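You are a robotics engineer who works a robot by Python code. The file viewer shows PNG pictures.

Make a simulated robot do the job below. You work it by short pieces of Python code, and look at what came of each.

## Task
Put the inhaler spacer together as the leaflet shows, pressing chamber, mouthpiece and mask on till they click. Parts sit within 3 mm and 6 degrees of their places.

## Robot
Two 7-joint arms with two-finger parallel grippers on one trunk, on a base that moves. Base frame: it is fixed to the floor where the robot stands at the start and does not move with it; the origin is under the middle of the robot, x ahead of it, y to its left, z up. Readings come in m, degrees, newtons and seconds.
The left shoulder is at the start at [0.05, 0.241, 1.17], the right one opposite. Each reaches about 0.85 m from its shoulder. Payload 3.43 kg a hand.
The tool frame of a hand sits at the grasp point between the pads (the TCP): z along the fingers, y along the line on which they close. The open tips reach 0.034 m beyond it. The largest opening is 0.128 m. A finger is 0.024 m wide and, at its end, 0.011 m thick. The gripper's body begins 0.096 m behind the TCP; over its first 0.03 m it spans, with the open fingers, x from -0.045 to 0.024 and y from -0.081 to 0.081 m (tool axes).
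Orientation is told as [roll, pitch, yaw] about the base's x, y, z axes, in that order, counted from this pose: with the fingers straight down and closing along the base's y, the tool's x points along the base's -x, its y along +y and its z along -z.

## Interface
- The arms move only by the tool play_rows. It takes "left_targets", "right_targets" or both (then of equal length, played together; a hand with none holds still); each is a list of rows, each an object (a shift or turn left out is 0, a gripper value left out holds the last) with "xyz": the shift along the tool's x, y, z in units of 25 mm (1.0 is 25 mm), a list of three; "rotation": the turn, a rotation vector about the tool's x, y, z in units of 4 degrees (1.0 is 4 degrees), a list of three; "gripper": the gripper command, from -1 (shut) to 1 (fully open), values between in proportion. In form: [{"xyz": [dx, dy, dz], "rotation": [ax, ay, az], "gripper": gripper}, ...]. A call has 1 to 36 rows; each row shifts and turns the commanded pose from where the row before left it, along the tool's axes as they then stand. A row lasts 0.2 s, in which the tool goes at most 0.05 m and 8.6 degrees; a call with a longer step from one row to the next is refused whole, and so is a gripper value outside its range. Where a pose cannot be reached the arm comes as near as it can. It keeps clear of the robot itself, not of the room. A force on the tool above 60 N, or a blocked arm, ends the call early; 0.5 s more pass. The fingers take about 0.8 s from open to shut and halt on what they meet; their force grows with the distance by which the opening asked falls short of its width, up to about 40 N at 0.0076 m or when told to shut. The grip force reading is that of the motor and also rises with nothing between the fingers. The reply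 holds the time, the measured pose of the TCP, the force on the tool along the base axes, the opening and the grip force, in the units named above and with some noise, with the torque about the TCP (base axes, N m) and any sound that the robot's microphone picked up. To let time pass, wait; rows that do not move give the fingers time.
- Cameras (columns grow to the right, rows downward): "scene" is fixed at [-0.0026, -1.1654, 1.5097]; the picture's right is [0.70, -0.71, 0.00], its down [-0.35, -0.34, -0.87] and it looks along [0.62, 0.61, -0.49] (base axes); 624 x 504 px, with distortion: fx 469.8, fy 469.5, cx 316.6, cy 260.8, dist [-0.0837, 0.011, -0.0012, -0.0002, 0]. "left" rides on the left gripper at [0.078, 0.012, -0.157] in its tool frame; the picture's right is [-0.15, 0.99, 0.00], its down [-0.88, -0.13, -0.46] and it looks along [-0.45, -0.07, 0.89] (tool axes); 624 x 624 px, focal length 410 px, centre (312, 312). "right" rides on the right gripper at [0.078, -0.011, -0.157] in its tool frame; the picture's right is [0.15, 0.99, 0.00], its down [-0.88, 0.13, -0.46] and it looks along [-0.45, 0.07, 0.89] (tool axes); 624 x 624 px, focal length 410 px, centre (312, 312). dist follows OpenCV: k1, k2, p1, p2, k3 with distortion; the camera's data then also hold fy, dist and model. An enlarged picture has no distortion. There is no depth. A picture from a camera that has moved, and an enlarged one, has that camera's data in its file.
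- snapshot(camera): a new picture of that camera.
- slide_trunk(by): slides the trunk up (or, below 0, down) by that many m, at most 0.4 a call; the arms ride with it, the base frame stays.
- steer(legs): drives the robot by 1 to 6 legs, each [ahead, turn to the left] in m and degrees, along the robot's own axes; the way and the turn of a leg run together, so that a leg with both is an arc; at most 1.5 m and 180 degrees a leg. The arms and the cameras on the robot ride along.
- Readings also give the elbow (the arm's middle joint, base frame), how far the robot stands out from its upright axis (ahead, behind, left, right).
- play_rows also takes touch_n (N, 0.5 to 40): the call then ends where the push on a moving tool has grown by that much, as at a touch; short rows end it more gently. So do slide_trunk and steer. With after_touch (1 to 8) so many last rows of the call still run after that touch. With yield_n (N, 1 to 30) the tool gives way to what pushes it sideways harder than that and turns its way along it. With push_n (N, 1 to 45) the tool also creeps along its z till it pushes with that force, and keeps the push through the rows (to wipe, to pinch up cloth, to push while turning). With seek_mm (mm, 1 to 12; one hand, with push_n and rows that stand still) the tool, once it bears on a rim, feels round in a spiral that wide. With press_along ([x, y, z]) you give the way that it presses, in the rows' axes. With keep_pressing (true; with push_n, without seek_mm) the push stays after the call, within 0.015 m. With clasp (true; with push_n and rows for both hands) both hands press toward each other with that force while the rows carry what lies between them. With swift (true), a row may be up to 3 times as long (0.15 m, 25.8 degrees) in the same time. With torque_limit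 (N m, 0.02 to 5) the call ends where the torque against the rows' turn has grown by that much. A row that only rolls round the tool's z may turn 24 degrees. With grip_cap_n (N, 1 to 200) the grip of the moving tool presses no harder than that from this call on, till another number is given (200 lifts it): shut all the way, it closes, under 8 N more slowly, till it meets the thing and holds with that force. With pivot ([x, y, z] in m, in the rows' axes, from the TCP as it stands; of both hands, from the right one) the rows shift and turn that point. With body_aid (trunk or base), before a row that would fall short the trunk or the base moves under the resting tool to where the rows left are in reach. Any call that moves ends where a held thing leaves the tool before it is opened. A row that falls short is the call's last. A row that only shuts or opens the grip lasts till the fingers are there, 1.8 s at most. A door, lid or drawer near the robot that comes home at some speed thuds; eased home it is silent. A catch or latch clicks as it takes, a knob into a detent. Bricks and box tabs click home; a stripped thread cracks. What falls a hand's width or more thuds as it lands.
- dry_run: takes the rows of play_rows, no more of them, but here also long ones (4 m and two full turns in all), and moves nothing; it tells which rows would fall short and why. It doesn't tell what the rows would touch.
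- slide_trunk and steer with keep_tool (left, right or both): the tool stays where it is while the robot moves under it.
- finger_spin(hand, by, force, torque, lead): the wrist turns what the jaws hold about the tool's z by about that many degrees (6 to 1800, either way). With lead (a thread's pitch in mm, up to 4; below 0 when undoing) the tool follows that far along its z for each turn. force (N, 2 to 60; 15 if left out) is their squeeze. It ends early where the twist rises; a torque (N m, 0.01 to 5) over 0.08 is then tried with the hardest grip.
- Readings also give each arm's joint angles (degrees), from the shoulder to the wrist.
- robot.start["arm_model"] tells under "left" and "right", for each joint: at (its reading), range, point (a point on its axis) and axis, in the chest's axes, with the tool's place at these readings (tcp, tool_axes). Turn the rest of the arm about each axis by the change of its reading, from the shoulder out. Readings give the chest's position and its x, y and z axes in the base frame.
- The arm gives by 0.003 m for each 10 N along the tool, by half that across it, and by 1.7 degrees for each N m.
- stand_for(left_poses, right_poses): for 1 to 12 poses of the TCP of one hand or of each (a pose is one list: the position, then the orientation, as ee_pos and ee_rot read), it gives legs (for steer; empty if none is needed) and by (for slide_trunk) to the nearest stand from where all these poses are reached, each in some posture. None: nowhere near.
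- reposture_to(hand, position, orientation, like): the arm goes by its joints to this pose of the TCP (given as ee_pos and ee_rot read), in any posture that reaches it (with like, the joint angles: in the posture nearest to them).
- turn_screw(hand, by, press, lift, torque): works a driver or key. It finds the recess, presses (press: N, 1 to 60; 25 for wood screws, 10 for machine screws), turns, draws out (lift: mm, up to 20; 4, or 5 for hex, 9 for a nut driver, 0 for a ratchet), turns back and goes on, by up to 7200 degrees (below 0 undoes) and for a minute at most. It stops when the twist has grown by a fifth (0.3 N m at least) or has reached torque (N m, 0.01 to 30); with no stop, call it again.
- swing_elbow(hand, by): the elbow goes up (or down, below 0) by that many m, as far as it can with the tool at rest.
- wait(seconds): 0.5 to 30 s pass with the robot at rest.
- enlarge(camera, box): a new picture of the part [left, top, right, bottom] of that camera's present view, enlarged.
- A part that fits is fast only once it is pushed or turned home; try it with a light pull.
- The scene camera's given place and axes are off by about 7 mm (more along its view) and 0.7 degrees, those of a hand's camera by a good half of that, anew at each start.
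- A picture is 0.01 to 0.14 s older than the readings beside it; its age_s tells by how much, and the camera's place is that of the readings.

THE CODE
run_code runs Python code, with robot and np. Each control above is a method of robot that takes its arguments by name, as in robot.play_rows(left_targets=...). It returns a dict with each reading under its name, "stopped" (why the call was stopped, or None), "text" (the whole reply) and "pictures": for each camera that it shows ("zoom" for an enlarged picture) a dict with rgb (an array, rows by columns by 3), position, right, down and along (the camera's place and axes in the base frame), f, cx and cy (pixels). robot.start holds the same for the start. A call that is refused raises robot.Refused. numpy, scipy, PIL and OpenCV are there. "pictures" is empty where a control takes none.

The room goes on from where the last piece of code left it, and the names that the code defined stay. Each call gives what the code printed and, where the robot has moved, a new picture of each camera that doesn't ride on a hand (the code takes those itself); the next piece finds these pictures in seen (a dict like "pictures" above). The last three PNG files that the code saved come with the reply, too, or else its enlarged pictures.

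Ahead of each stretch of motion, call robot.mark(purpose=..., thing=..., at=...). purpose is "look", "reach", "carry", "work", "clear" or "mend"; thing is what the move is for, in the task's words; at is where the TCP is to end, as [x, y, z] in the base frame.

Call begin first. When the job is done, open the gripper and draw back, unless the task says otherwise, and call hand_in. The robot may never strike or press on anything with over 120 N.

Request:
begin()

```text
The code runs in /workdir/runs/start0.
time_s: 0.0
left_ee_pos: [0.3718, -0.0192, 1.1916]
left_ee_rot: [0.1, 0.0, 0.0]
left_contact_force: [0.1, -0.3, -0.6]
left_moment: [0.0, 0.02, 0.01]
left_grip_width: 0.128
left_grip_force: 0.0
left_joint angles: [131.5, 7.6, -93.7, 81.5, 130.6, -97.8, 75.4]
left_elbow: [0.283, 0.2615, 1.3744]
right_ee_pos: [0.3503, -0.4225, 1.1982]
right_ee_rot: [0.1, -0.1, 0.0]
right_contact_force: [0.0, -0.4, 0.0]
right_moment: [-0.01, -0.02, 0.02]
right_grip_width: 0.1279
right_grip_force: 0.0
right_joint angles: [-1.1, 123.7, 22.7, 95.6, -53.0, 104.3, -162.3]
right_elbow: [0.0713, -0.4967, 1.3519]
trunk travel left (down, up): [-0.341, 0.06]
robot x, y, heading: [0.0001, 0.002, -0.1]
stands out: [0.417, 0.28, 0.32, 0.565]
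chest position: [-0.0001, -0.0008, 1.1701]
chest axes: [[1.0, 0.0, 0.0], [0.0, 1.0, 0.0], [0.0, 0.0, 1.0]]
at 0 s; pictures: scene
```

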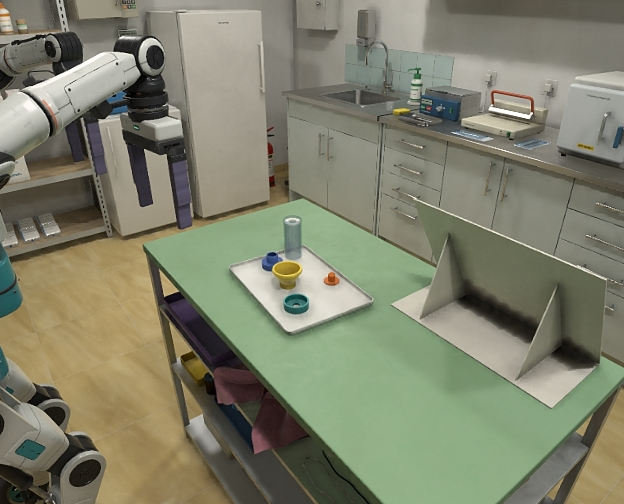

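```python
from PIL import Image
def save(p,name):
    Image.fromarray(np.asarray(p['rgb']).astype(np.uint8)).save(name)
print(robot.start.keys())
print({k:v for k,v in robot.start['pictures']['scene'].items() if k!='rgb'})
r=robot.enlarge(camera='scene',box=[220,200,380,340]); z=r['pictures']['zoom']; save(z,'a.png'); print({k:v for k,v in z.items() if k!='rgb'}, z['rgb'].shape)
Z0=z
l=robot.snapshot(camera='left')['pictures']['left']; save(l,'l.png')
rr=robot.snapshot(camera='right')['pictures']['right']; save(rr,'r.png')
L0,R0=l,rr
print({k:v for k,v in l.items() if k!='rgb'})
print({k:v for k,v in rr.items() if k!='rgb'})
print(robot.start['arm_model'])
```

```text
dict_keys(['stopped', 'text', 'time_s', 'left_ee_pos', 'left_ee_rot', 'left_contact_force', 'left_moment', 'left_grip_width', 'left_grip_force', 'left_joint angles', 'left_elbow', 'right_ee_pos', 'right_ee_rot', 'right_contact_force', 'right_moment', 'right_grip_width', 'right_grip_force', 'right_joint angles', 'right_elbow', 'trunk travel left (down, up)', 'robot x, y, heading', 'stands out', 'chest position', 'chest axes', 'pictures', 'arm_model'])
{'position': array([-0.0026, -1.1654,  1.5097]), 'right': array([ 0.7026, -0.7116,  0.    ]), 'down': array([-0.3469, -0.3425, -0.8731]), 'along': array([ 0.6213,  0.6135, -0.4875]), 'f': 469.8, 'cx': 316.6, 'cy': 260.8, 'fy': 469.5, 'dist': array([-0.0837,  0.011 , -0.0012, -0.0002,  0.    ]), 'model': 'radial', 'age_s': 0.047}
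{'position': array([-0.0026, -1.1654,  1.5097]), 'right': array([ 0.7026, -0.7116,  0.    ]), 'down': array([-0.3469, -0.3425, -0.8731]), 'along': array([ 0.6213,  0.6135, -0.4875]), 'f': 1677.4, 'cx': 371.8, 'cy': 218.1, 'age_s': 0.047} (503, 624, 3)
{'position': array([ 0.2946, -0.0071,  1.3488]), 'right': array([ 0.147 ,  0.9892, -0.0018]), 'down': array([ 0.8802, -0.1301,  0.4564]), 'along': array([ 0.4513, -0.0686, -0.8898]), 'f': 410.1, 'cx': 312.0, 'cy': 312.0, 'age_s': 0.02}
{'position': array([ 0.2718, -0.4347,  1.3539]), 'right': array([-0.1484,  0.9889,  0.002 ]), 'down': array([0.8801, 0.1311, 0.4563]), 'along': array([ 0.451 ,  0.0695, -0.8898]), 'f': 410.1, 'cx': 312.0, 'cy': 312.0, 'age_s': 0.015}
{'left': {'at': [131.53, 7.62, -93.74, 81.52, 130.56, -97.77, 75.38], 'range': [[-66.0, 170.0], [-23.0, 147.0], [-147.0, 147.0], [2.0, 144.0], [-164.0, 164.0], [-115.0, 115.0], [-172.0, 172.0]], 'point': [[0.05, 0.1767, 0.0], [0.05, 0.2411, 0.0], [0.119, 0.2535, 0.0611], [0.2829, 0.2625, 0.2045], [0.3211, 0.176, 0.2304], [0.3722, -0.0196, 0.258], [0.3722, -0.0196, 0.203]], 'axis': [[0.0, -1.0, 0.0], [-0.663, 0.0, 0.7486], [-0.742, -0.1327, -0.6572], [0.6551, 0.0647, -0.7527], [-0.2502, 0.9587, -0.1354], [-0.9676, -0.2526, 0.0], [-0.0001, 0.0002, 1.0]], 'slides': [False, False, False, False, False, False, False], 'tcp': [0.3722, -0.0196, 0.022], 'tool_axes': [[-1.0, -0.0002, -0.0001], [-0.0002, 1.0, -0.0002], [0.0001, -0.0002, -1.0]]}, 'right': {'at': [-1.05, 123.72, 22.65, 95.62, -53.02, 104.32, -162.34], 'range': [[-66.0, 170.0], [-23.0, 147.0], [-147.0, 147.0], [2.0, 144.0], [-164.0, 164.0], [-115.0, 115.0], [-172.0, 172.0]], 'point': [[0.05, -0.1768, 0.0], [0.05, -0.2412, 0.0], [0.051, -0.3185, 0.0516], [0.0717, -0.4947, 0.1781], [0.1624, -0.4826, 0.2135], [0.3507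, -0.4226, 0.264], [0.3507, -0.4225, 0.209]], 'axis': [[0.0, -1.0, 0.0], [-0.9998, 0.0, 0.0184], [0.0102, -0.8318, 0.555], [-0.371, 0.5123, 0.7746], [0.9231, 0.2943, 0.2475], [-0.3039, 0.9527, 0.0009], [-0.0001, 0.0009, -1.0]], 'slides': [False, False, False, False, False, False, False], 'tcp': [0.3507, -0.4224, 0.028], 'tool_axes': [[-1.0, -0.0007, 0.0001], [-0.0007, 1.0, 0.0009], [-0.0001, 0.0009, -1.0]]}}
at 0 s; pictures: a.png, l.png, r.png
```

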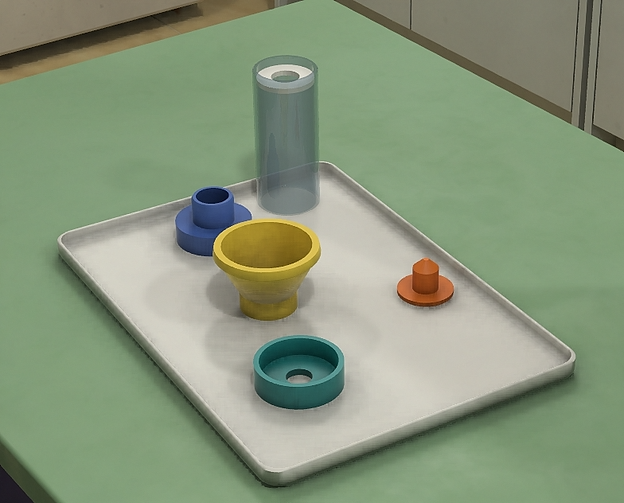

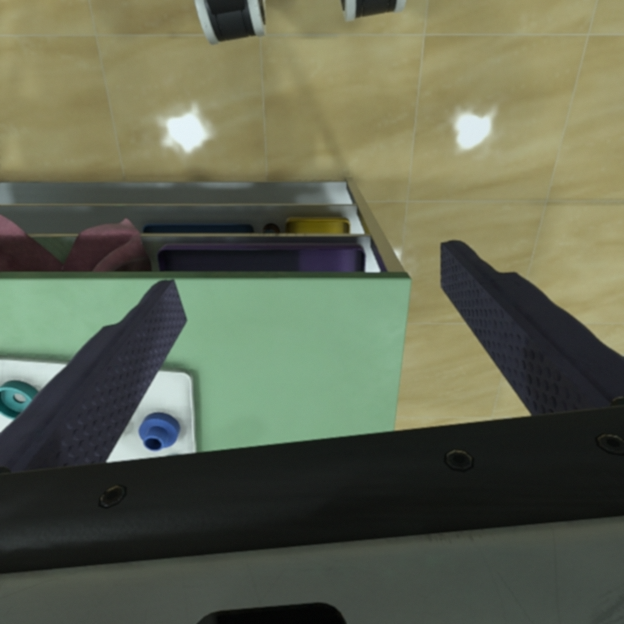

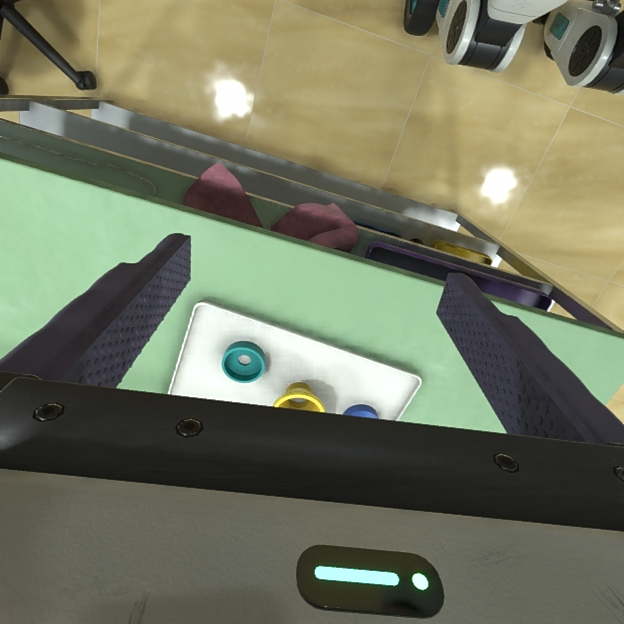

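```python
z=robot.enlarge(camera='scene',box=[380,180,624,420])['pictures']['zoom']; save(z,'a.png'); Zs=z
z=robot.enlarge(camera='scene',box=[250,205,350,295])['pictures']['zoom']; save(z,'b.png'); Z1=z
print({k:v for k,v in z.items() if k!='rgb'}, z['rgb'].shape)
s=robot.snapshot(camera='scene')['pictures']['scene']; S0=s
Image.fromarray(s['rgb']).resize((1248,1008),Image.LANCZOS).save('c.png')
```

```text
{'position': array([-0.0026, -1.1654,  1.5097]), 'right': array([ 0.7026, -0.7116,  0.    ]), 'down': array([-0.3469, -0.3425, -0.8731]), 'along': array([ 0.6213,  0.6135, -0.4875]), 'f': 2618.4, 'cx': 404.6, 'cy': 311.5, 'age_s': 0.047} (503, 624, 3)
at 0 s; pictures: a.png, b.png, c.png
```

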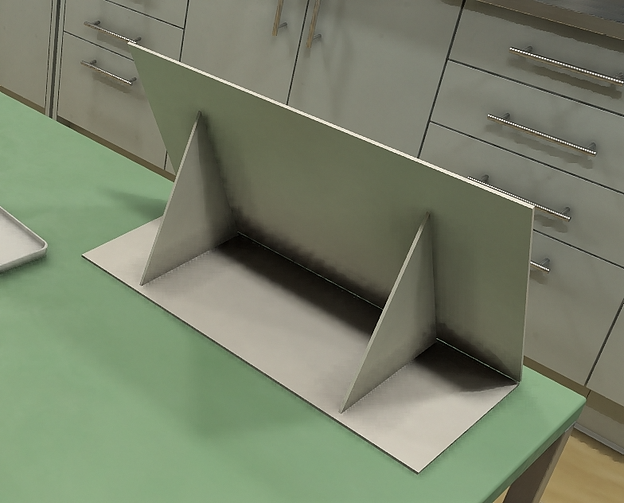

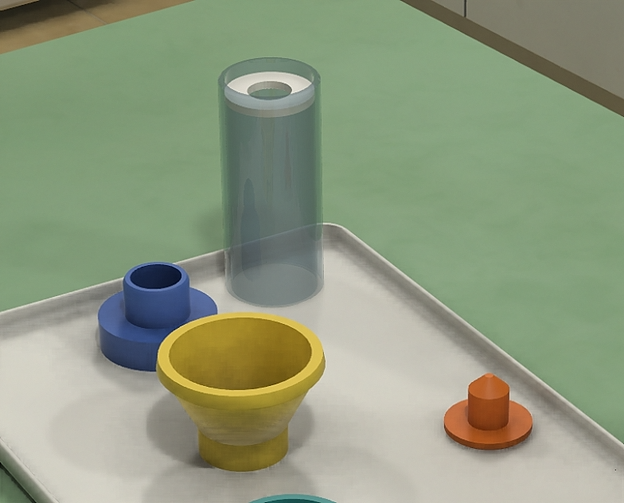

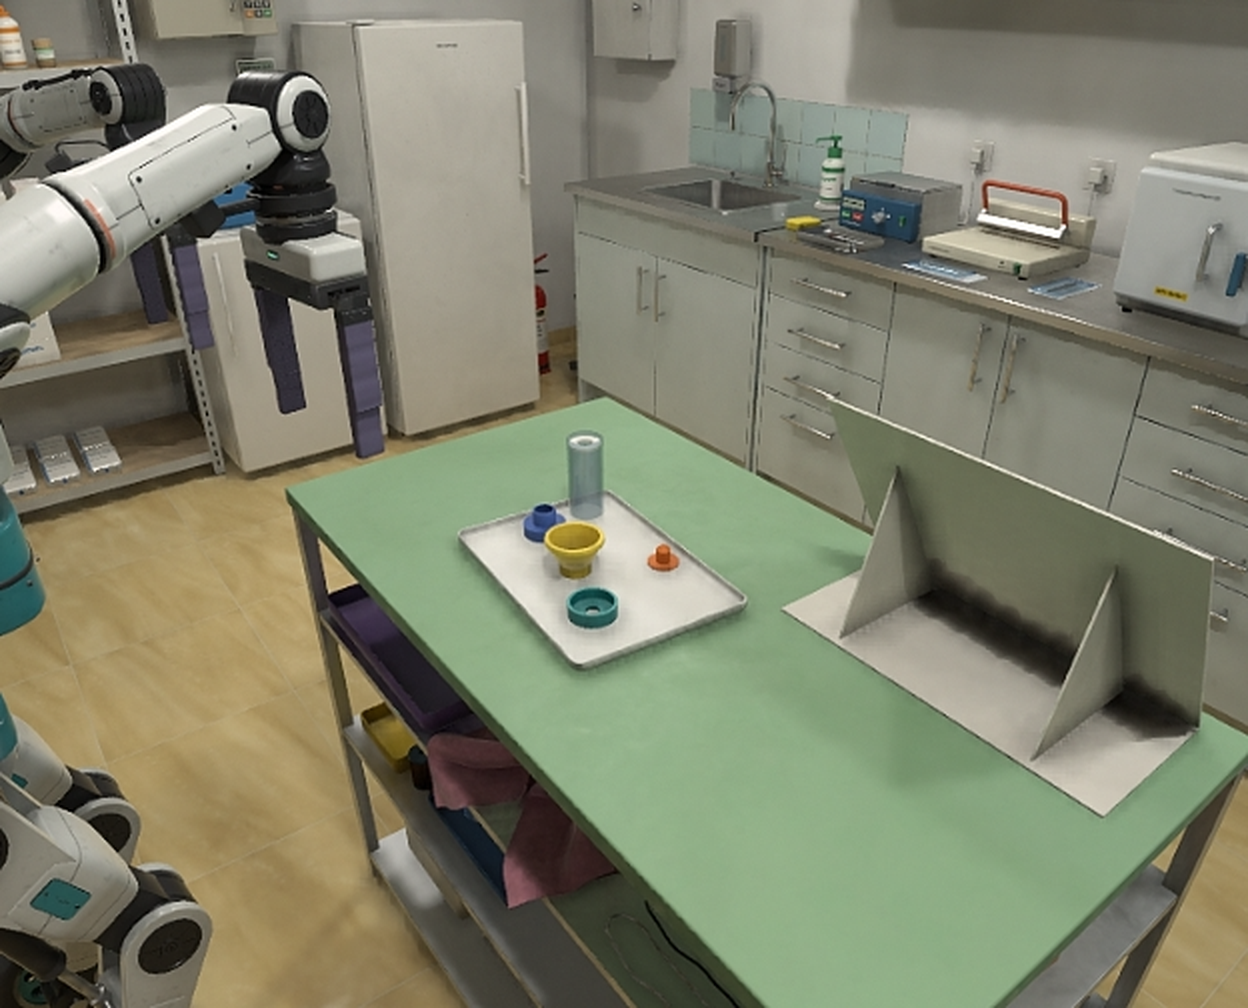

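```python
import cv2
from scipy.spatial.transform import Rotation as Rot
def ray(p,u,v):
    if 'dist' in p and p.get('dist') is not None:
        K=np.array([[p['f'],0,p['cx']],[0,p.get('fy',p['f']),p['cy']],[0,0,1]])
        x,y=cv2.undistortPoints(np.array([[[u,v]]],float),K,np.array(p['dist'],float))[0,0]
    else:
        x=(u-p['cx'])/p['f']; y=(v-p['cy'])/p['f']
    d=x*np.array(p['right'])+y*np.array(p['down'])+np.array(p['along'])
    return np.array(p['position'],float),d/np.linalg.norm(d)
def tri(*rays):
    A=np.zeros((3,3));b=np.zeros(3)
    for o,d in rays:
        M=np.eye(3)-np.outer(d,d);A+=M;b+=M@o
    x=np.linalg.solve(A,b)
    return x,[np.linalg.norm((np.eye(3)-np.outer(d,d))@(x-o)) for o,d in rays]
def onz(p,u,v,z):
    o,d=ray(p,u,v);return o+d*(z-o[2])/d[2]
def proj(p,X):
    X=np.atleast_2d(X)-np.array(p['position'])
    x=X@np.array(p['right']);y=X@np.array(p['down']);z=X@np.array(p['along'])
    return np.stack([p['cx']+p['f']*x/z,p['cy']+p['f']*y/z],-1)
np.set_printoptions(precision=4,suppress=True)
print('teal hole',tri(ray(Z0,299,376),ray(R0,244.5,360)))
print('blue top',tri(ray(Z0,212.5,195),ray(L0,152,443)))
print('table corner',tri(ray(S0,143,245.5),ray(L0,410,278)))
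print('tray corner',tri(ray(Z0,272,477),ray(R0,197,303)))
for zt in [0.76,0.77,0.78]:
    print(zt)
    for n,(u,v) in dict(baseNL=(82,256),baseNR=(418,472),baseFR=(519,382),tablecorner=(586,399)).items():
        print(n,onz(Zs,u,v,zt))
    for n,(u,v) in dict(tabNL=(143,245.5),tabFL=(302,199)).items():
        print(n,onz(S0,u,v,zt))
```

```text
teal hole (array([ 0.6142, -0.4815,  0.8705]), [np.float64(0.006936687036503716), np.float64(0.006936687036503792)])
blue top (array([ 0.6985, -0.3024,  0.9092]), [np.float64(0.003465152625831964), np.float64(0.003465152625832007)])
table corner (array([0.514 , 0.0858, 0.8642]), [np.float64(0.003296155239641835), np.float64(0.0032961552396417737)])
tray corner (array([ 0.5302, -0.549 ,  0.8723]), [np.float64(0.004741918738531463), np.float64(0.004741918738531474)])
0.76
baseNL [ 0.9186 -0.5486  0.76  ]
baseNR [ 0.8455 -1.0334  0.76  ]
baseFR [ 1.0674 -1.065   0.76  ]
tablecorner [ 1.0901 -1.128   0.76  ]
tabNL [0.6021 0.2898 0.76  ]
tabFL [1.296  0.2049 0.76  ]
0.77
baseNL [ 0.9063 -0.5568  0.77  ]
baseNR [ 0.8342 -1.0351  0.77  ]
baseFR [ 1.0532 -1.0663  0.77  ]
tablecorner [ 1.0755 -1.1285  0.77  ]
tabNL [0.594  0.2704 0.77  ]
tabFL [1.2787 0.1866 0.77  ]
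0.78
baseNL [ 0.894 -0.565  0.78 ]
baseNR [ 0.8229 -1.0369  0.78  ]
baseFR [ 1.0389 -1.0677  0.78  ]
tablecorner [ 1.061 -1.129  0.78 ]
tabNL [0.5859 0.251  0.78  ]
tabFL [1.2614 0.1683 0.78  ]
at 0 s; pictures: none, as the robot has not moved
```

```python
zt=0.862
P={}
for n,(u,v) in dict(baseNL=(82,256),baseNR=(418,472),baseFR=(519,382),tablecorner=(586,399),g1n=(141,286),g1f=(238,233),g2n=(340,412),g2f=(437,339)).items():
    P[n]=onz(Zs,u,v,zt);print(n,P[n])
for n,(u,v) in dict(tabNL=(143,245.5),tabFL=(302,199)).items():
    print(n,onz(S0,u,v,zt))
e=P['baseNL']-P['baseNR'];e/=np.linalg.norm(e); nrm=np.array([e[1],-e[0],0]);print(e,nrm)
def onplane(p,u,v,P0,n):
    o,d=ray(p,u,v);return o+d*((P0-o)@n)/(d@n)
print('topR',onplane(Zs,533,207,P['baseNR'],e),'topL',onplane(Zs,130,43,P['baseNL'],e))
for n,(u,v) in dict(teal=(299,386),mask=(269,305),valve=(425,292),chamber=(289,199),blue=(214,235),t1=(58,245),t2=(272,485),t3=(577,365),t4=(325,168)).items():
    print(n,onz(Z0,u,v,0.866))
```

```text
baseNL [ 0.7933 -0.6325  0.862 ]
baseNR [ 0.7301 -1.0513  0.862 ]
baseFR [ 0.9218 -1.0786  0.862 ]
tablecorner [ 0.9415 -1.1331  0.862 ]
g1n [ 0.7919 -0.7176  0.862 ]
g1f [ 0.972  -0.7413  0.862 ]
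g2n [ 0.7545 -0.9691  0.862 ]
g2f [ 0.9334 -0.9954  0.862 ]
tabNL [0.5198 0.0918 0.862 ]
tabFL [1.1193 0.0185 0.862 ]
[0.1491 0.9888 0.    ] [ 0.9888 -0.1491  0.    ]
topR [ 0.7761 -1.0583  1.1229] topL [ 0.8378 -0.6392  1.126 ]
teal [ 0.62   -0.4823  0.866 ]
mask [ 0.6744 -0.3929  0.866 ]
valve [ 0.7663 -0.4607  0.866 ]
chamber [ 0.7934 -0.2859  0.866 ]
blue [ 0.713  -0.2873  0.866 ]
t1 [ 0.619  -0.2141  0.866 ]
t2 [ 0.5362 -0.5475  0.866 ]
t3 [ 0.77   -0.5988  0.866 ]
t4 [ 0.8512 -0.2676  0.866 ]
at 0 s; pictures: none, as the robot has not moved
```

```python
for n,(p,u,v,z) in dict(wheelR=(L0,235,40,0.08),wheelRo=(L0,198,20,0.08),wheelL=(L0,375,18,0.08),wheelLo=(L0,405,5,0.08),rw1=(R0,490,70,0.08),rw1o=(R0,445,40,0.08),rw2=(R0,600,90,0.08),stool=(R0,85,82,0.03),stool2=(R0,2,85,0.03),shelfcorner=(L0,347,181,0.15)).items():
    print(n,onz(p,u,v,z))
for n,(u,v,z) in dict(counter=(378,237,0.1),counter2=(290,190,0.1),fridge=(200,220,0),wheelL=(70,415,0.08),wheelR=(105,462,0.08),tableleg=(187,440,0)).items():
    print(n,onz(S0,u,v,z))
poses=[[0.614,-0.4815,0.97,0,0,0],[0.614,-0.4815,1.1,0,0,0],[0.785,-0.293,0.96,0,0,0],[0.76,-0.465,0.9,0,0,0],[0.70,-0.3,0.9,0,0,0],[0.67,-0.4,0.92,0,0,0]]
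print(robot.stand_for(right_poses=poses)['text'])
print(robot.stand_for(left_poses=poses)['text'])
z=robot.enlarge(camera='scene',box=[0,250,312,504])['pictures']['zoom']; save(z,'a.png')
z=robot.enlarge(camera='right',box=[190,300,310,420])['pictures']['zoom']; save(z,'b.png'); RZ0=z
z=robot.enlarge(camera='left',box=[100,360,210,470])['pictures']['zoom']; save(z,'c.png'); LZ0=z
```

```text
wheelR [ 0.1242 -0.1859  0.08  ]
wheelRo [ 0.0686 -0.2693  0.08  ]
wheelL [0.1308 0.177  0.08  ]
wheelLo [0.1151 0.2536 0.08  ]
rw1 [0.1258 0.0288 0.08  ]
rw1o [ 0.0785 -0.1105  0.08  ]
rw2 [0.1263 0.3428 0.08  ]
stool [ 0.3175 -1.0712  0.03  ]
stool2 [ 0.3598 -1.3034  0.03  ]
shelfcorner [0.506  0.0593 0.15  ]
counter [2.3222 0.545  0.1   ]
counter2 [2.5099 1.6315 0.1   ]
fridge [1.7456 1.8482 0.    ]
wheelL [0.2196 0.4442 0.08  ]
wheelR [0.2259 0.1302 0.08  ]
tableleg [0.5236 0.0755 0.    ]
legs: [[0.0, -26.6], [0.1677, 0.0], [0.0, 56.6]]
by: 0.0
legs: [[0.0, -56.3], [0.2704, 0.0], [0.0, -3.7]]
by: 0.0
at 0 s; pictures: scene, a.png, b.png, c.png
```

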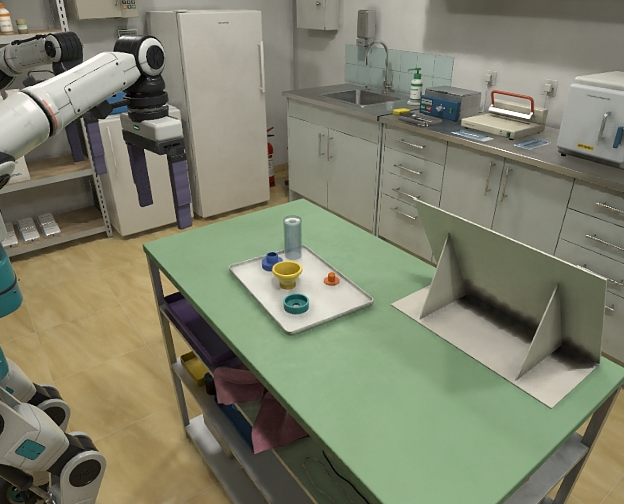

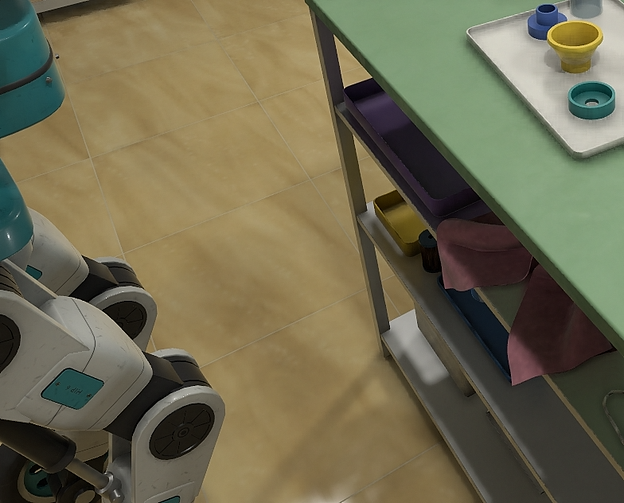

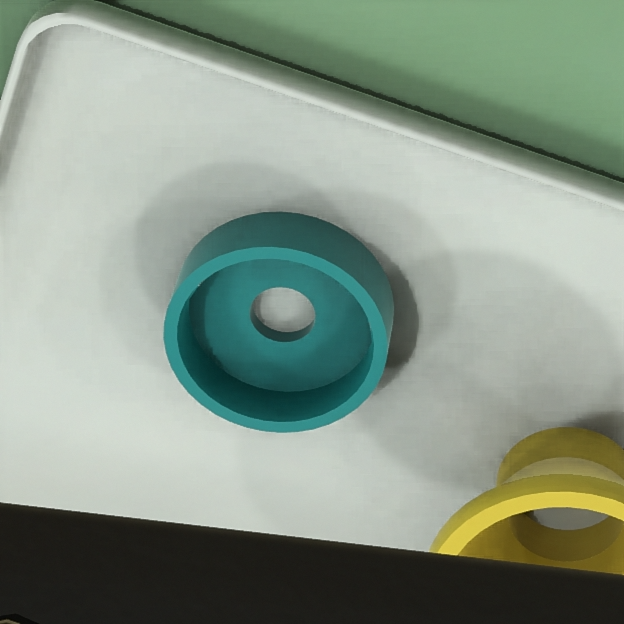

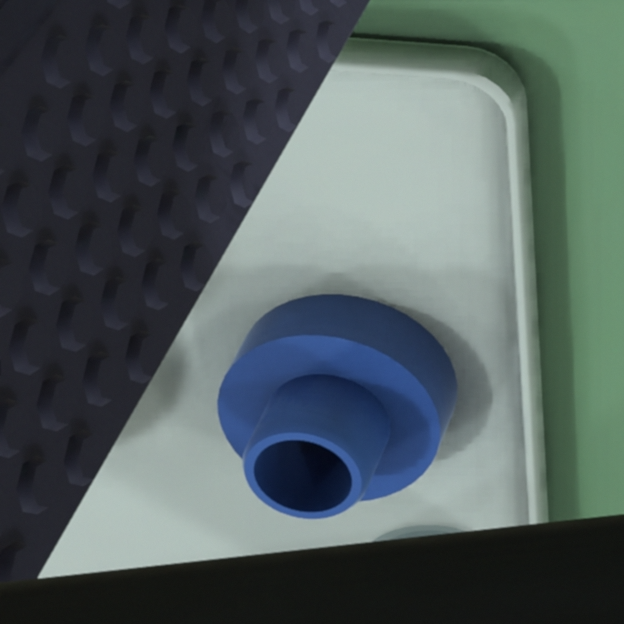

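```python
from scipy.optimize import least_squares, minimize
AM=robot.start['arm_model']
D0=np.diag([-1.,1.,-1.])
def R_of(rpy): return Rot.from_euler('xyz',rpy,degrees=True).as_matrix()@D0
def rpy_of(R): return Rot.from_matrix(R@D0).as_euler('xyz',degrees=True)
def fk(hand,q,full=False):
    m=AM[hand]; R=np.eye(3); t=np.zeros(3); pts=[]
    for i in range(7):
        a=np.array(m['axis'][i]);a=a/np.linalg.norm(a);p=np.array(m['point'][i])
        pts.append(R@p+t)
        Ri=Rot.from_rotvec(a*np.radians(q[i]-m['at'][i])).as_matrix()
        t=R@(p-Ri@p)+t; R=R@Ri
    out=(R@np.array(m['tcp'])+t, R@np.array(m['tool_axes']).T)
    return out+(np.array(pts),) if full else out
def ik(hand,p,R,q0,w=0.002):
    lo,hi=np.array(AM[hand]['range']).T
    def f(q):
        a,b=fk(hand,q)
        return np.r_[(a-p)*100,Rot.from_matrix(b@R.T).as_rotvec()*20,w*(q-q0)]
    s=least_squares(f,np.clip(q0,lo+3,hi-3),bounds=(lo+2,hi-2))
    return s.x,np.linalg.norm(s.fun[:3])/100,np.degrees(np.linalg.norm(s.fun[3:6])/20)
def Rz(a): return Rot.from_euler('z',a,degrees=True).as_matrix()
CAM={'left':dict(p=np.array([0.078,0.012,-0.157]),right=np.array([-0.149,0.989,0]),down=np.array([-0.880,-0.132,-0.456]),along=np.array([-0.451,-0.069,0.890]))}
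def camat(p,R,h='left'):
    c=CAM[h];return dict(position=p+R@c['p'],right=R@c['right'],down=R@c['down'],along=R@c['along'],f=410.,cx=312.,cy=312.)
LF=np.array([[0.830,-0.645,1.126],[0.768,-1.064,1.123],[0.914,-1.085,0.865],[0.977,-0.666,0.865]])
Ln=np.cross(LF[1]-LF[0],LF[3]-LF[0]);Ln/=np.linalg.norm(Ln);Ln*=np.sign(Ln[2]);Lc=LF.mean(0);print(Ln,Lc)
def bestlook(c,hd,wq):
    Rc=Rz(hd);c=np.array([c[0],c[1],1.17]);q0=np.array(AM['left']['at'])
    lo,hi=np.array(AM['left']['range']).T
    lo=lo+8;hi=hi-8;lo[3]=22
    def ev(q):
        p,R=fk('left',q);p=c+Rc@p;R=Rc@R;cam=camat(p,R)
        d=cam['position']-Lc;ang=np.degrees(np.arcsin(d@Ln/np.linalg.norm(d)))
        return p,R,cam,ang,proj(cam,LF)
    def cost(q):
        p,R,cam,ang,uv=ev(q)
        pen=(np.maximum(0,uv[:,1]-230)**2+np.maximum(0,10-uv[:,1])**2+np.maximum(0,abs(uv[:,0]-312)-300)**2).sum()
        rot=np.degrees(Rot.from_matrix(R@R_of([0,0,-60]).T).magnitude())
        return -ang+0.05*np.sqrt(pen+1)+wq*rot+1e-5*((q-q0)**2).sum()
    best=None
    for yaw in(-90,-130):
        qi,_,_=ik('left',Rc.T@(np.array([0.88,-0.6,1.2])-c),Rc.T@R_of([0,-30,yaw]),q0)
        s=minimize(cost,np.clip(qi,lo,hi),bounds=list(zip(lo,hi)),method='L-BFGS-B',options=dict(maxiter=60))
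        if best is None or s.fun<best.fun:best=s
    p,R,cam,ang,uv=ev(best.x)
    print('stand',c[:2],hd,'ang',round(ang,1),'p',p,'rpy',rpy_of(R).round(0),'cam',cam['position'],'q',best.x.round(0),uv.round(0).tolist())
for hd,dist in [(-75,0.36),(-78,0.43)]:
    c=dist*np.array([np.cos(np.radians(hd)),np.sin(np.radians(hd))])
    print('u',c@[0.989,-0.149]-0.4955)
    for wq in (0.02,0.1): bestlook(c,hd,wq)
    q=np.array(AM['left']['at'])
    for ps in poses:
        q,e1,e2=ik('left',Rz(hd).T@(np.array(ps[:3])-[c[0],c[1],1.17]),Rz(hd).T@R_of([0,0,-42]),q);print(ps[:3],q.round(0),round(e1,4),round(e2,1))
```

```text
[ 0.8593 -0.1307  0.4945] [ 0.8722 -0.865   0.9948]
u -0.35153780585955285
stand [ 0.0932 -0.3477] -75 ang 23.2 p [ 0.8204 -0.706   1.2739] rpy [  36.   -5. -172.] cam [ 0.8968 -0.6111  1.4005] q [ 134.   52. -106.   22.  108.  -95. -123.] [[82.0, 232.0], [473.0, 230.0], [352.0, 98.0], [15.0, 9.0]]
stand [ 0.0932 -0.3477] -75 ang 23.1 p [ 0.822  -0.7004  1.2742] rpy [  36.   -5. -172.] cam [ 0.8989 -0.6054  1.4004] q [ 135.   52. -106.   22.  107.  -96. -123.] [[93.0, 231.0], [475.0, 231.0], [355.0, 98.0], [23.0, 9.0]]
[0.614, -0.4815, 0.97] [ 113.  108. -100.  126.   91. -103.   52.] 0.0 0.0
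[0.614, -0.4815, 1.1] [  64.  104.  -35.  117.  110. -113.   53.] 0.0 0.0
[0.785, -0.293, 0.96] [ 73. 127. -82.  93. 100. -85.  -0.] 0.0 0.0
[0.76, -0.465, 0.9] [ 72. 104. -82.  95.  94. -79.  24.] 0.0 0.0
[0.7, -0.3, 0.9] [ 74. 135. -93. 114.  95. -72.  11.] 0.0 0.0
[0.67, -0.4, 0.92] [ 74. 123. -84. 120.  93. -79.  31.] 0.0 0.0
u -0.34441147846691655
stand [ 0.0894 -0.4206] -78 ang 25.9 p [ 0.8132 -0.7388  1.2372] rpy [  21.   -3. -175.] cam [ 0.8941 -0.6856  1.3839] q [ 137.   54. -113.   22.  101. -106. -129.] [[84.0, 235.0], [588.0, 231.0], [449.0, 71.0], [88.0, 7.0]]
stand [ 0.0894 -0.4206] -78 ang 25.9 p [ 0.815  -0.7421  1.2474] rpy [  24.   -3. -174.] cam [ 0.8953 -0.6796  1.3907] q [ 138.   55. -112.   22.  102. -105. -127.] [[67.0, 235.0], [553.0, 232.0], [422.0, 78.0], [64.0, 7.0]]
[0.614, -0.4815, 0.97] [ 111.  128.  -92.  131.   90. -110.   39.] 0.0 0.0
[0.614, -0.4815, 1.1] [  80.  124.  -50.  122.  113. -113.   41.] 0.0 0.0
[0.785, -0.293, 0.96] [ 86. 137. -86.  88.  93. -92. -13.] 0.0 0.0
[0.76, -0.465, 0.9] [ 87. 120. -95.  99.  90. -82.  15.] 0.0 0.0
[0.7, -0.3, 0.9] [  53.  145. -100.  109.  112.  -53.  -10.] 0.0 0.0
[0.67, -0.4, 0.92] [ 46. 141. -85. 121. 110. -53.  11.] 0.0 0.0
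at 0 s; pictures: none, as the robot has not moved
```

```python
def bestlook(c,hd,maxrot,zc=1.17,wy=-60,q0=None):
    Rc=Rz(hd);c=np.array([c[0],c[1],zc]);q0=np.array(AM['left']['at']) if q0 is None else q0
    lo,hi=np.array(AM['left']['range']).T
    lo=lo+8;hi=hi-8;lo[3]=25
    def ev(q):
        p,R=fk('left',q);p=c+Rc@p;R=Rc@R;cam=camat(p,R)
        d=cam['position']-Lc;ang=np.degrees(np.arcsin(d@Ln/np.linalg.norm(d)))
        return p,R,cam,ang,proj(cam,LF)
    def cost(q):
        p,R,cam,ang,uv=ev(q)
        rot=np.degrees(Rot.from_matrix(R@R_of([0,0,wy]).T).magnitude())
        return np.r_[(40-ang)*0.3,0.2*np.maximum(0,uv[:,1]-228),0.2*np.maximum(0,15-uv[:,1]),0.2*np.maximum(0,abs(uv[:,0]-312)-295),max(0,rot-maxrot),0.003*(q-q0)]
    qi,_,_=ik('left',Rc.T@(np.array([0.85,-0.6,1.22])-c),Rc.T@R_of([0,-25,wy-maxrot*0.8]),q0)
    s=least_squares(cost,np.clip(qi,lo+.1,hi-.1),bounds=(lo,hi),max_nfev=150)
    p,R,cam,ang,uv=ev(s.x)
    print(maxrot,'ang',round(ang,1),'p',p,'rpy',rpy_of(R).round(0),'cam',cam['position'],'q',s.x.round(0),uv.round(0).tolist())
    return p,R,s.x
for hd,dist,zc in [(-72,0.33,1.17),(-72,0.33,1.22)]:
    c=dist*np.array([np.cos(np.radians(hd)),np.sin(np.radians(hd))])
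    print('u',c@[0.989,-0.149]-0.4955,c,zc)
    for mr in (45,60,80,100): bestlook(c,hd,mr,zc)
    q=np.array(AM['left']['at'])
    for ps in poses:
        q,e1,e2=ik('left',Rz(hd).T@(np.array(ps[:3])-[c[0],c[1],zc]),Rz(hd).T@R_of([0,0,-55]),q,0.01);print(ps[:3],q.round(0),round(e1,4),round(e2,1))
```

```text
u -0.3478826746396157 [ 0.102  -0.3138] 1.17
45 ang 8.6 p [ 0.918  -0.5574  1.2898] rpy [-21. -35. -31.] cam [ 0.8282 -0.4248  1.3621] q [ 141.   59. -103.   25.   92.  -91.   -2.] [[175.0, 54.0], [17.0, 230.0], [177.0, 160.0], [368.0, 14.0]]
60 ang 8.7 p [ 0.9322 -0.5514  1.2642] rpy [-25. -35. -30.] cam [ 0.8466 -0.4137  1.3319] q [ 140.   62. -106.   25.   98.  -88.   -5.] [[150.0, 64.0], [17.0, 229.0], [182.0, 158.0], [373.0, 14.0]]
80 ang 4.9 p [ 0.6325 -0.6214  1.5088] rpy [  37.   -3. -137.] cam [ 0.6355 -0.5012  1.6369] q [ 162.   19. -139.   25.  121. -107.  -74.] [[200.0, 52.0], [375.0, 253.0], [330.0, 176.0], [186.0, 1.0]]
100 ang 15.6 p [ 0.7907 -0.5313  1.4009] rpy [  36.   -9. -159.] cam [ 0.8535 -0.4184  1.52  ] q [ 162.   47. -133.   25.  119. -107. -109.] [[244.0, 154.0], [446.0, 236.0], [374.0, 130.0], [182.0, 11.0]]
[0.614, -0.4815, 0.97] [ 115.   95. -107.  122.   93.  -99.   44.] 0.0003 0.1
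[0.614, -0.4815, 1.1] [ 168.   84. -140.  112.  108. -113.   46.] 0.0064 0.3
[0.785, -0.293, 0.96] [ 128.  119. -102.   96.   73. -113.   -8.] 0.0002 0.0
[0.76, -0.465, 0.9] [ 116.   94. -120.   92.   88.  -86.   16.] 0.0002 0.0
[0.7, -0.3, 0.9] [ 108.  128. -103.  116.   81.  -95.    6.] 0.0001 0.0
[0.67, -0.4, 0.92] [ 109.  112. -106.  119.   85.  -95.   25.] 0.0001 0.0
u -0.3478826746396157 [ 0.102  -0.3138] 1.22
45 ang 10.7 p [ 0.9342 -0.5571  1.2925] rpy [-21. -33. -32.] cam [ 0.8491 -0.4232  1.3682] q [134.  62. -99.  25.  93. -89.  -5.] [[161.0, 41.0], [17.0, 229.0], [179.0, 163.0], [366.0, 14.0]]
60 ang 10.7 p [ 0.9342 -0.5571  1.2925] rpy [-21. -33. -32.] cam [ 0.8492 -0.4232  1.3681] q [130.  62. -87.  25.  84. -91.  -5.] [[161.0, 42.0], [17.0, 229.0], [179.0, 163.0], [366.0, 14.0]]
80 ang 10.7 p [ 0.9341 -0.5572  1.2925] rpy [-21. -33. -32.] cam [ 0.8491 -0.4234  1.3682] q [124.  62. -69.  25.  71. -94.  -6.] [[162.0, 41.0], [17.0, 229.0], [179.0, 163.0], [366.0, 14.0]]
100 ang 17.7 p [ 0.805  -0.5392  1.4246] rpy [  35.  -10. -159.] cam [ 0.8715 -0.4285  1.5437] q [ 157.   50. -125.   25.  114. -107. -110.] [[230.0, 156.0], [437.0, 235.0], [370.0, 128.0], [176.0, 12.0]]
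[0.614, -0.4815, 0.97] [ 110.   96. -111.  122.   88.  -90.   44.] 0.0003 0.1
[0.614, -0.4815, 1.1] [ 122.   91.  -99.  118.  101. -111.   46.] 0.0001 0.0
[0.785, -0.293, 0.96] [ 111.  120. -103.   96.   80.  -96.   -6.] 0.0002 0.1
[0.76, -0.465, 0.9] [ 101.   92. -116.   91.   89.  -75.   15.] 0.0001 0.0
[0.7, -0.3, 0.9] [  93.  125. -108.  115.   82.  -77.    7.] 0.0001 0.0
[0.67, -0.4, 0.92] [  95.  110. -106.  118.   83.  -81.   26.] 0.0001 0.0
at 0 s; pictures: none, as the robot has not moved
```

```python
robot.mark(purpose='reach',thing='inhaler spacer parts and leaflet',at=[0.178,-0.69,1.24])
r=robot.steer(legs=[[0,-74.5],[0.35,0]]);print(r['text'])
if not r['stopped']:
    r=robot.slide_trunk(by=0.045);print(r['text'])
last=r
```

```text
time_s: 8.7
left_ee_pos: [0.1162, -0.4468, 1.1925]
left_ee_rot: [-0.1, 0.0, -73.1]
left_contact_force: [0.5, 0.7, 0.7]
left_moment: [0.01, 0.02, 0.0]
left_grip_width: 0.128
left_grip_force: 0.0
left_joint angles: [131.5, 7.7, -93.7, 81.5, 130.5, -97.8, 75.4]
left_elbow: [0.3633, -0.2782, 1.3748]
right_ee_pos: [-0.2765, -0.5431, 1.1981]
right_ee_rot: [-0.1, -0.2, -73.3]
right_contact_force: [0.6, 0.0, -0.6]
right_moment: [0.01, -0.01, 0.01]
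right_grip_width: 0.1279
right_grip_force: 0.0
right_joint angles: [-0.8, 123.6, 22.6, 95.9, -53.2, 104.2, -162.1]
right_elbow: [-0.4283, -0.2971, 1.3436]
trunk travel left (down, up): [-0.341, 0.06]
robot x, y, heading: [0.0262, -0.082, -73.0]
stands out: [0.417, 0.28, 0.32, 0.565]
chest position: [0.0264, -0.0844, 1.1698]
chest axes: [[0.2921, -0.9564, 0.0], [0.9564, 0.2921, 0.0], [0.0, 0.0, 1.0]]
stops so far: 1
stopped in leg 2: the robot was blocked (the scanner: something stands in an arm's way); the commanded pose is now the measured one
at 9 s; pictures: scene
```

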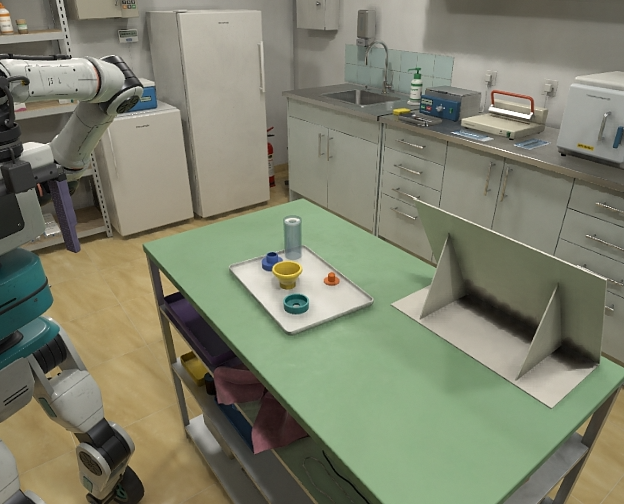

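```python
L1=robot.snapshot(camera='left')['pictures']['left']; save(L1,'l.png')
R1=robot.snapshot(camera='right')['pictures']['right']; save(R1,'r.png')
print({k:v for k,v in R1.items() if k!='rgb'})
```

```text
{'position': array([-0.31 , -0.472,  1.353]), 'right': array([0.9045, 0.4264, 0.0011]), 'down': array([ 0.3784, -0.804 ,  0.4587]), 'along': array([ 0.1965, -0.4145, -0.8886]), 'f': 410.1, 'cx': 312.0, 'cy': 312.0, 'age_s': 0.044}
at 9 s; pictures: l.png, r.png
```

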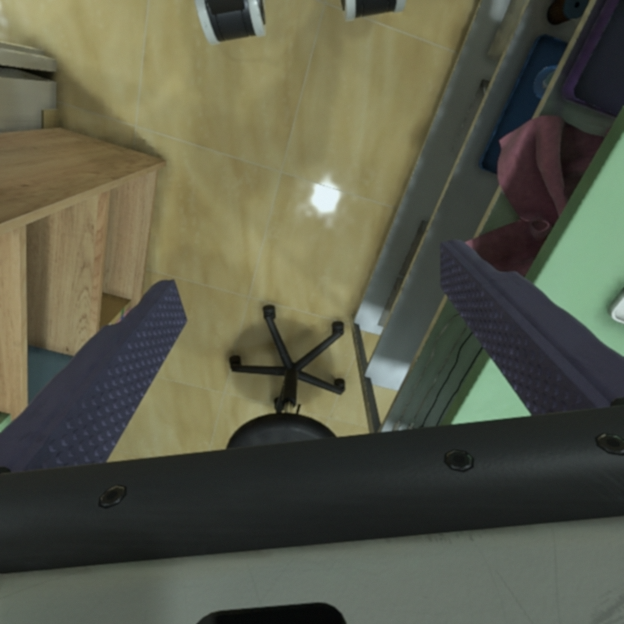

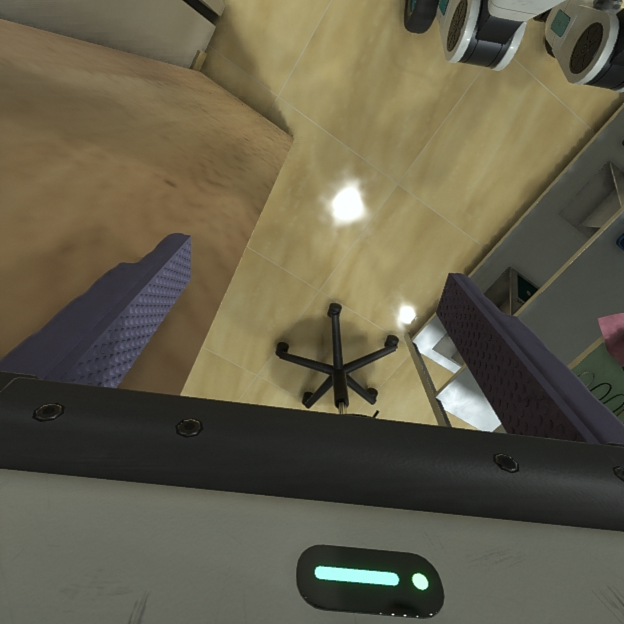

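```python
print(tri(ray(L1,163,162),ray(R1,294,138)))
print(tri(ray(L1,59,127),ray(R1,200,70)))
for u,v in [(294,138),(200,70)]: print(onz(R1,u,v,0))
for u,v in [(163,162),(59,127),(142,295)]: print(onz(L1,u,v,0))
print('stool',onz(L1,268,312,0.03),onz(L1,293,370,0.08))
print('table edge',onz(L1,527,280,0.862),onz(L1,622,112,0.862))
print('wheel',onz(R1,420,30,0.08),onz(seen['scene'],128,490,0.08),onz(seen['scene'],142,488,0.08))
print('cloth',tri(ray(L1,497,168),ray(S0,216,402)))
```

```text
(array([-0.3127, -0.5889,  0.0537]), [np.float64(0.006676606977943492), np.float64(0.006676606977943488)])
(array([-0.6212, -0.5417,  0.0289]), [np.float64(0.005318587082747454), np.float64(0.005318587082747549)])
[-0.3147 -0.587   0.    ]
[-0.6295 -0.5379  0.    ]
[-0.3283 -0.6048  0.    ]
[-0.6357 -0.5507  0.    ]
[-0.4102 -1.0783  0.    ]
stool [ 0.0493 -1.0632  0.03  ] [ 0.1689 -1.2666  0.08  ]
table edge [ 0.4088 -0.5297  0.862 ] [ 0.4341 -0.3297  0.862 ]
wheel [-0.1255 -0.2069  0.08  ] [ 0.2333 -0.0335  0.08  ] [ 0.2722 -0.0594  0.08  ]
cloth (array([ 0.4087, -0.4185,  0.6622]), [np.float64(0.002341493021373381), np.float64(0.0023414930213734165)])
at 9 s; pictures: none, as the robot has not moved
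```

```python
CAM['right']=dict(p=np.array([0.078,-0.011,-0.157]),right=np.array([0.149,0.989,0]),down=np.array([-0.880,0.132,-0.456]),along=np.array([-0.451,0.069,0.890]))
U=np.array([0.9888,-0.1491]);V=np.array([0.1491,0.9888]);C0=np.array([0.514,0.086])
def simlegs(x,y,h,legs):
    tr=[]
    for d,t in legs:
        for i in range(40):
            hm=np.radians(h+t/80);x+=d/40*np.cos(hm);y+=d/40*np.sin(hm);h+=t/40;tr.append((x,y,h))
    return np.array(tr)
def shelfdist(p):
    c=np.array([-0.322,-0.60]);du=(p-c)@U;dv=(p-c)@V
    return np.hypot(max(du,0),max(dv,0)) if max(du,dv)>0 else max(du,dv)
legs=[[-0.05,8],[0,16],[0.185,0],[0,80]]
tr=simlegs(0.0262,-0.082,-73,legs)
pts=np.array([[0.395,-0.503],[0.326,-0.503],[0.2,-0.53],[0.07,-0.565]])
for x,y,h in tr[::8]:
    print(round(h),[round(shelfdist(np.array([x,y])+Rz(h)[:2,:2]@p),3) for p in pts], round(max((np.array([x,y])+Rz(h)[:2,:2]@np.array(p)-C0)@U for p in [(0.12,-0.26),(0.2,-0.17),(0.2,0.17),(0.12,0.26)]),3))
c=tr[-1,:2];hd=tr[-1,2];print(c,hd,(c-C0)@U,(c-C0)@V)
def bestlook(c,hd,maxrot,zc=1.17,h='right',q0=None,yaw0=-170):
    Rc=Rz(hd);c=np.array([c[0],c[1],zc]);q0=np.array(AM[h]['at']) if q0 is None else np.array(q0)
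    q0=q0.copy();q0[6]=40
    lo,hi=np.array(AM[h]['range']).T
    lo=lo+8;hi=hi-8;lo[3]=25
    def ev(q):
        p,R=fk(h,q);p=c+Rc@p;R=Rc@R;cam=camat(p,R,h)
        d=cam['position']-Lc;ang=np.degrees(np.arcsin(d@Ln/np.linalg.norm(d)))
        return p,R,cam,ang,proj(cam,LF)
    def cost(q):
        p,R,cam,ang,uv=ev(q)
        rot=np.degrees(Rot.from_matrix(R@R_of([0,0,yaw0]).T).magnitude())
        return np.r_[(40-ang)*0.3,0.2*np.maximum(0,uv[:,1]-228),0.2*np.maximum(0,15-uv[:,1]),0.2*np.maximum(0,abs(uv[:,0]-312)-295),max(0,rot-maxrot),0.003*(q-q0)]
    qi,_,_=ik(h,Rc.T@(np.array([0.8,-0.7,1.25])-c),Rc.T@R_of([25,0,yaw0]),q0)
    s=least_squares(cost,np.clip(qi,lo+.1,hi-.1),bounds=(lo,hi),max_nfev=150)
    p,R,cam,ang,uv=ev(s.x)
    print(maxrot,'ang',round(ang,1),'p',p,'rpy',rpy_of(R).round(0),'cam',cam['position'],'q',s.x.round(0),uv.round(0).tolist())
    return p,R,s.x
for zc in (1.17,1.215):
    p,R,q=bestlook(c,hd,60,zc)
    for ps in poses:
        q,e1,e2=ik('right',Rz(hd).T@(np.array(ps[:3])-[c[0],c[1],zc]),Rz(hd).T@R_of([0,0,-170]),q,0.01);print(ps[:3],q.round(0),round(e1,4),round(e2,1))
```

```text
-73 [np.float64(-0.009), np.float64(0.053), np.float64(0.155), np.float64(0.257)] -0.172
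-71 [np.float64(-0.003), np.float64(0.053), np.float64(0.153), np.float64(0.252)] -0.176
-70 [np.float64(0.009), np.float64(0.054), np.float64(0.151), np.float64(0.248)] -0.181
-68 [np.float64(0.02), np.float64(0.055), np.float64(0.15), np.float64(0.244)] -0.187
-66 [np.float64(0.032), np.float64(0.056), np.float64(0.149), np.float64(0.24)] -0.193
-65 [np.float64(0.046), np.float64(0.057), np.float64(0.146), np.float64(0.234)] -0.199
-61 [np.float64(0.08), np.float64(0.058), np.float64(0.128), np.float64(0.21)] -0.202
-58 [np.float64(0.115), np.float64(0.078), np.float64(0.112), np.float64(0.188)] -0.206
-55 [np.float64(0.15), np.float64(0.106), np.float64(0.097), np.float64(0.167)] -0.211
-52 [np.float64(0.186), np.float64(0.137), np.float64(0.088), np.float64(0.148)] -0.216
-49 [np.float64(0.22), np.float64(0.168), np.float64(0.09), np.float64(0.129)] -0.216
-49 [np.float64(0.249), np.float64(0.196), np.float64(0.095), np.float64(0.105)] -0.188
-49 [np.float64(0.277), np.float64(0.224), np.float64(0.113), np.float64(0.081)] -0.16
-49 [np.float64(0.305), np.float64(0.252), np.float64(0.139), np.float64(0.06)] -0.131
-49 [np.float64(0.333), np.float64(0.281), np.float64(0.167), np.float64(0.056)] -0.103
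-47 [np.float64(0.38), np.float64(0.326), np.float64(0.211), np.float64(0.087)] -0.079
-31 [np.float64(0.556), np.float64(0.493), np.float64(0.366), np.float64(0.232)] -0.091
-15 [np.float64(0.719), np.float64(0.651), np.float64(0.523), np.float64(0.39)] -0.123
1 [np.float64(0.858), np.float64(0.79), np.float64(0.669), np.float64(0.546)] -0.116
17 [np.float64(0.978), np.float64(0.911), np.float64(0.798), np.float64(0.69)] -0.087
[ 0.1297 -0.175 ] 31.00000000000007 -0.34111626724635324 -0.3153611990740739
60 ang 20.7 p [ 0.8013 -0.689   1.2401] rpy [ 35.   9. 166.] cam [ 0.8821 -0.6068  1.3726] q [-35. 132.   6.  25. -80.  98.  -3.] [[120.0, 229.0], [524.0, 178.0], [369.0, 58.0], [17.0, 15.0]]
[0.614, -0.4815, 0.97] [ 14. 135. -44. 119. -56.  54.  15.] 0.0004 0.2
[0.614, -0.4815, 1.1] [ 22. 144. -34. 111. -44.  75.   8.] 0.0001 0.0
[0.785, -0.293, 0.96] [-43. 145.   5.  80. -34.  58.  19.] 0.0003 0.1
[0.76, -0.465, 0.9] [-32. 127. -15.  85. -42.  50.   4.] 0.0001 0.0
[0.7, -0.3, 0.9] [-38. 145.  -3. 104. -41.  40.  30.] 0.0001 0.1
[0.67, -0.4, 0.92] [-20. 139. -22. 112. -45.  40.  19.] 0.0001 0.0
60 ang 22.3 p [ 0.8105 -0.7098  1.2644] rpy [ 35.   7. 172.] cam [ 0.8858 -0.6213  1.3962] q [-35. 129.   7.  25. -81.  94.  -9.] [[81.0, 229.0], [491.0, 218.0], [360.0, 90.0], [17.0, 15.0]]
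[0.614, -0.4815, 0.97] [ -41.   62.   56.  119. -103.  110.   27.] 0.0004 0.1
[0.614, -0.4815, 1.1] [-64.  72.  92. 117. -85. 113.  31.] 0.0137 4.7
[0.785, -0.293, 0.96] [-64. 123.  47.  80. -72.  72.  36.] 0.0004 0.1
[0.76, -0.465, 0.9] [-62.  98.  43.  83. -84.  72.  20.] 0.0001 0.0
[0.7, -0.3, 0.9] [-64. 113.  42. 102. -84.  65.  51.] 0.0001 0.1
[0.67, -0.4, 0.92] [-59.  88.  49. 110. -94.  81.  41.] 0.0001 0.0
at 9 s; pictures: none, as the robot has not moved
```

```python
legs=[[-0.05,8],[0,17],[0.185,0],[0,75]]
tr=simlegs(0.0262,-0.082,-73,legs);e=tr[-1];at=np.r_[e[:2]+Rz(e[2])[:2,:2]@[0.35,-0.4225],1.198];print(e,at)
robot.mark(purpose='reach',thing='inhaler spacer parts and leaflet',at=at.tolist())
r=robot.steer(legs=legs);print(r['text']);last=r
L2=robot.snapshot(camera='left')['pictures']['left']; save(L2,'l.png')
R2=robot.snapshot(camera='right')['pictures']['right']; save(R2,'r.png')
```

```text
[ 0.1321 -0.1728 27.    ] [ 0.6357 -0.3904  1.198 ]
time_s: 15.0
left_ee_pos: [0.4771, -0.0355, 1.1906]
left_ee_rot: [0.0, 0.0, 25.4]
left_contact_force: [0.3, 1.1, -0.4]
left_moment: [-0.02, -0.02, -0.03]
left_grip_width: 0.128
left_grip_force: 0.0
left_joint angles: [131.4, 7.7, -93.6, 81.6, 130.4, -97.8, 75.5]
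left_elbow: [0.2748, 0.1818, 1.3734]
right_ee_pos: [0.6308, -0.4081, 1.1974]
right_ee_rot: [0.1, -0.2, 25.3]
right_contact_force: [0.2, 1.3, -0.6]
right_moment: [-0.01, 0.0, -0.03]
right_grip_width: 0.1279
right_grip_force: 0.0
right_joint angles: [-0.9, 123.6, 22.6, 95.8, -53.1, 104.2, -162.1]
right_elbow: [0.4076, -0.5954, 1.347]
trunk travel left (down, up): [-0.341, 0.06]
robot x, y, heading: [0.1318, -0.1778, 25.6]
stands out: [0.417, 0.28, 0.32, 0.565]
chest position: [0.1322, -0.1768, 1.1701]
chest axes: [[0.9032, 0.4291, 0.0], [-0.4291, 0.9032, 0.0001], [0.0, -0.0001, 1.0]]
stops so far: 1
at 15 s; pictures: scene, l.png, r.png
```

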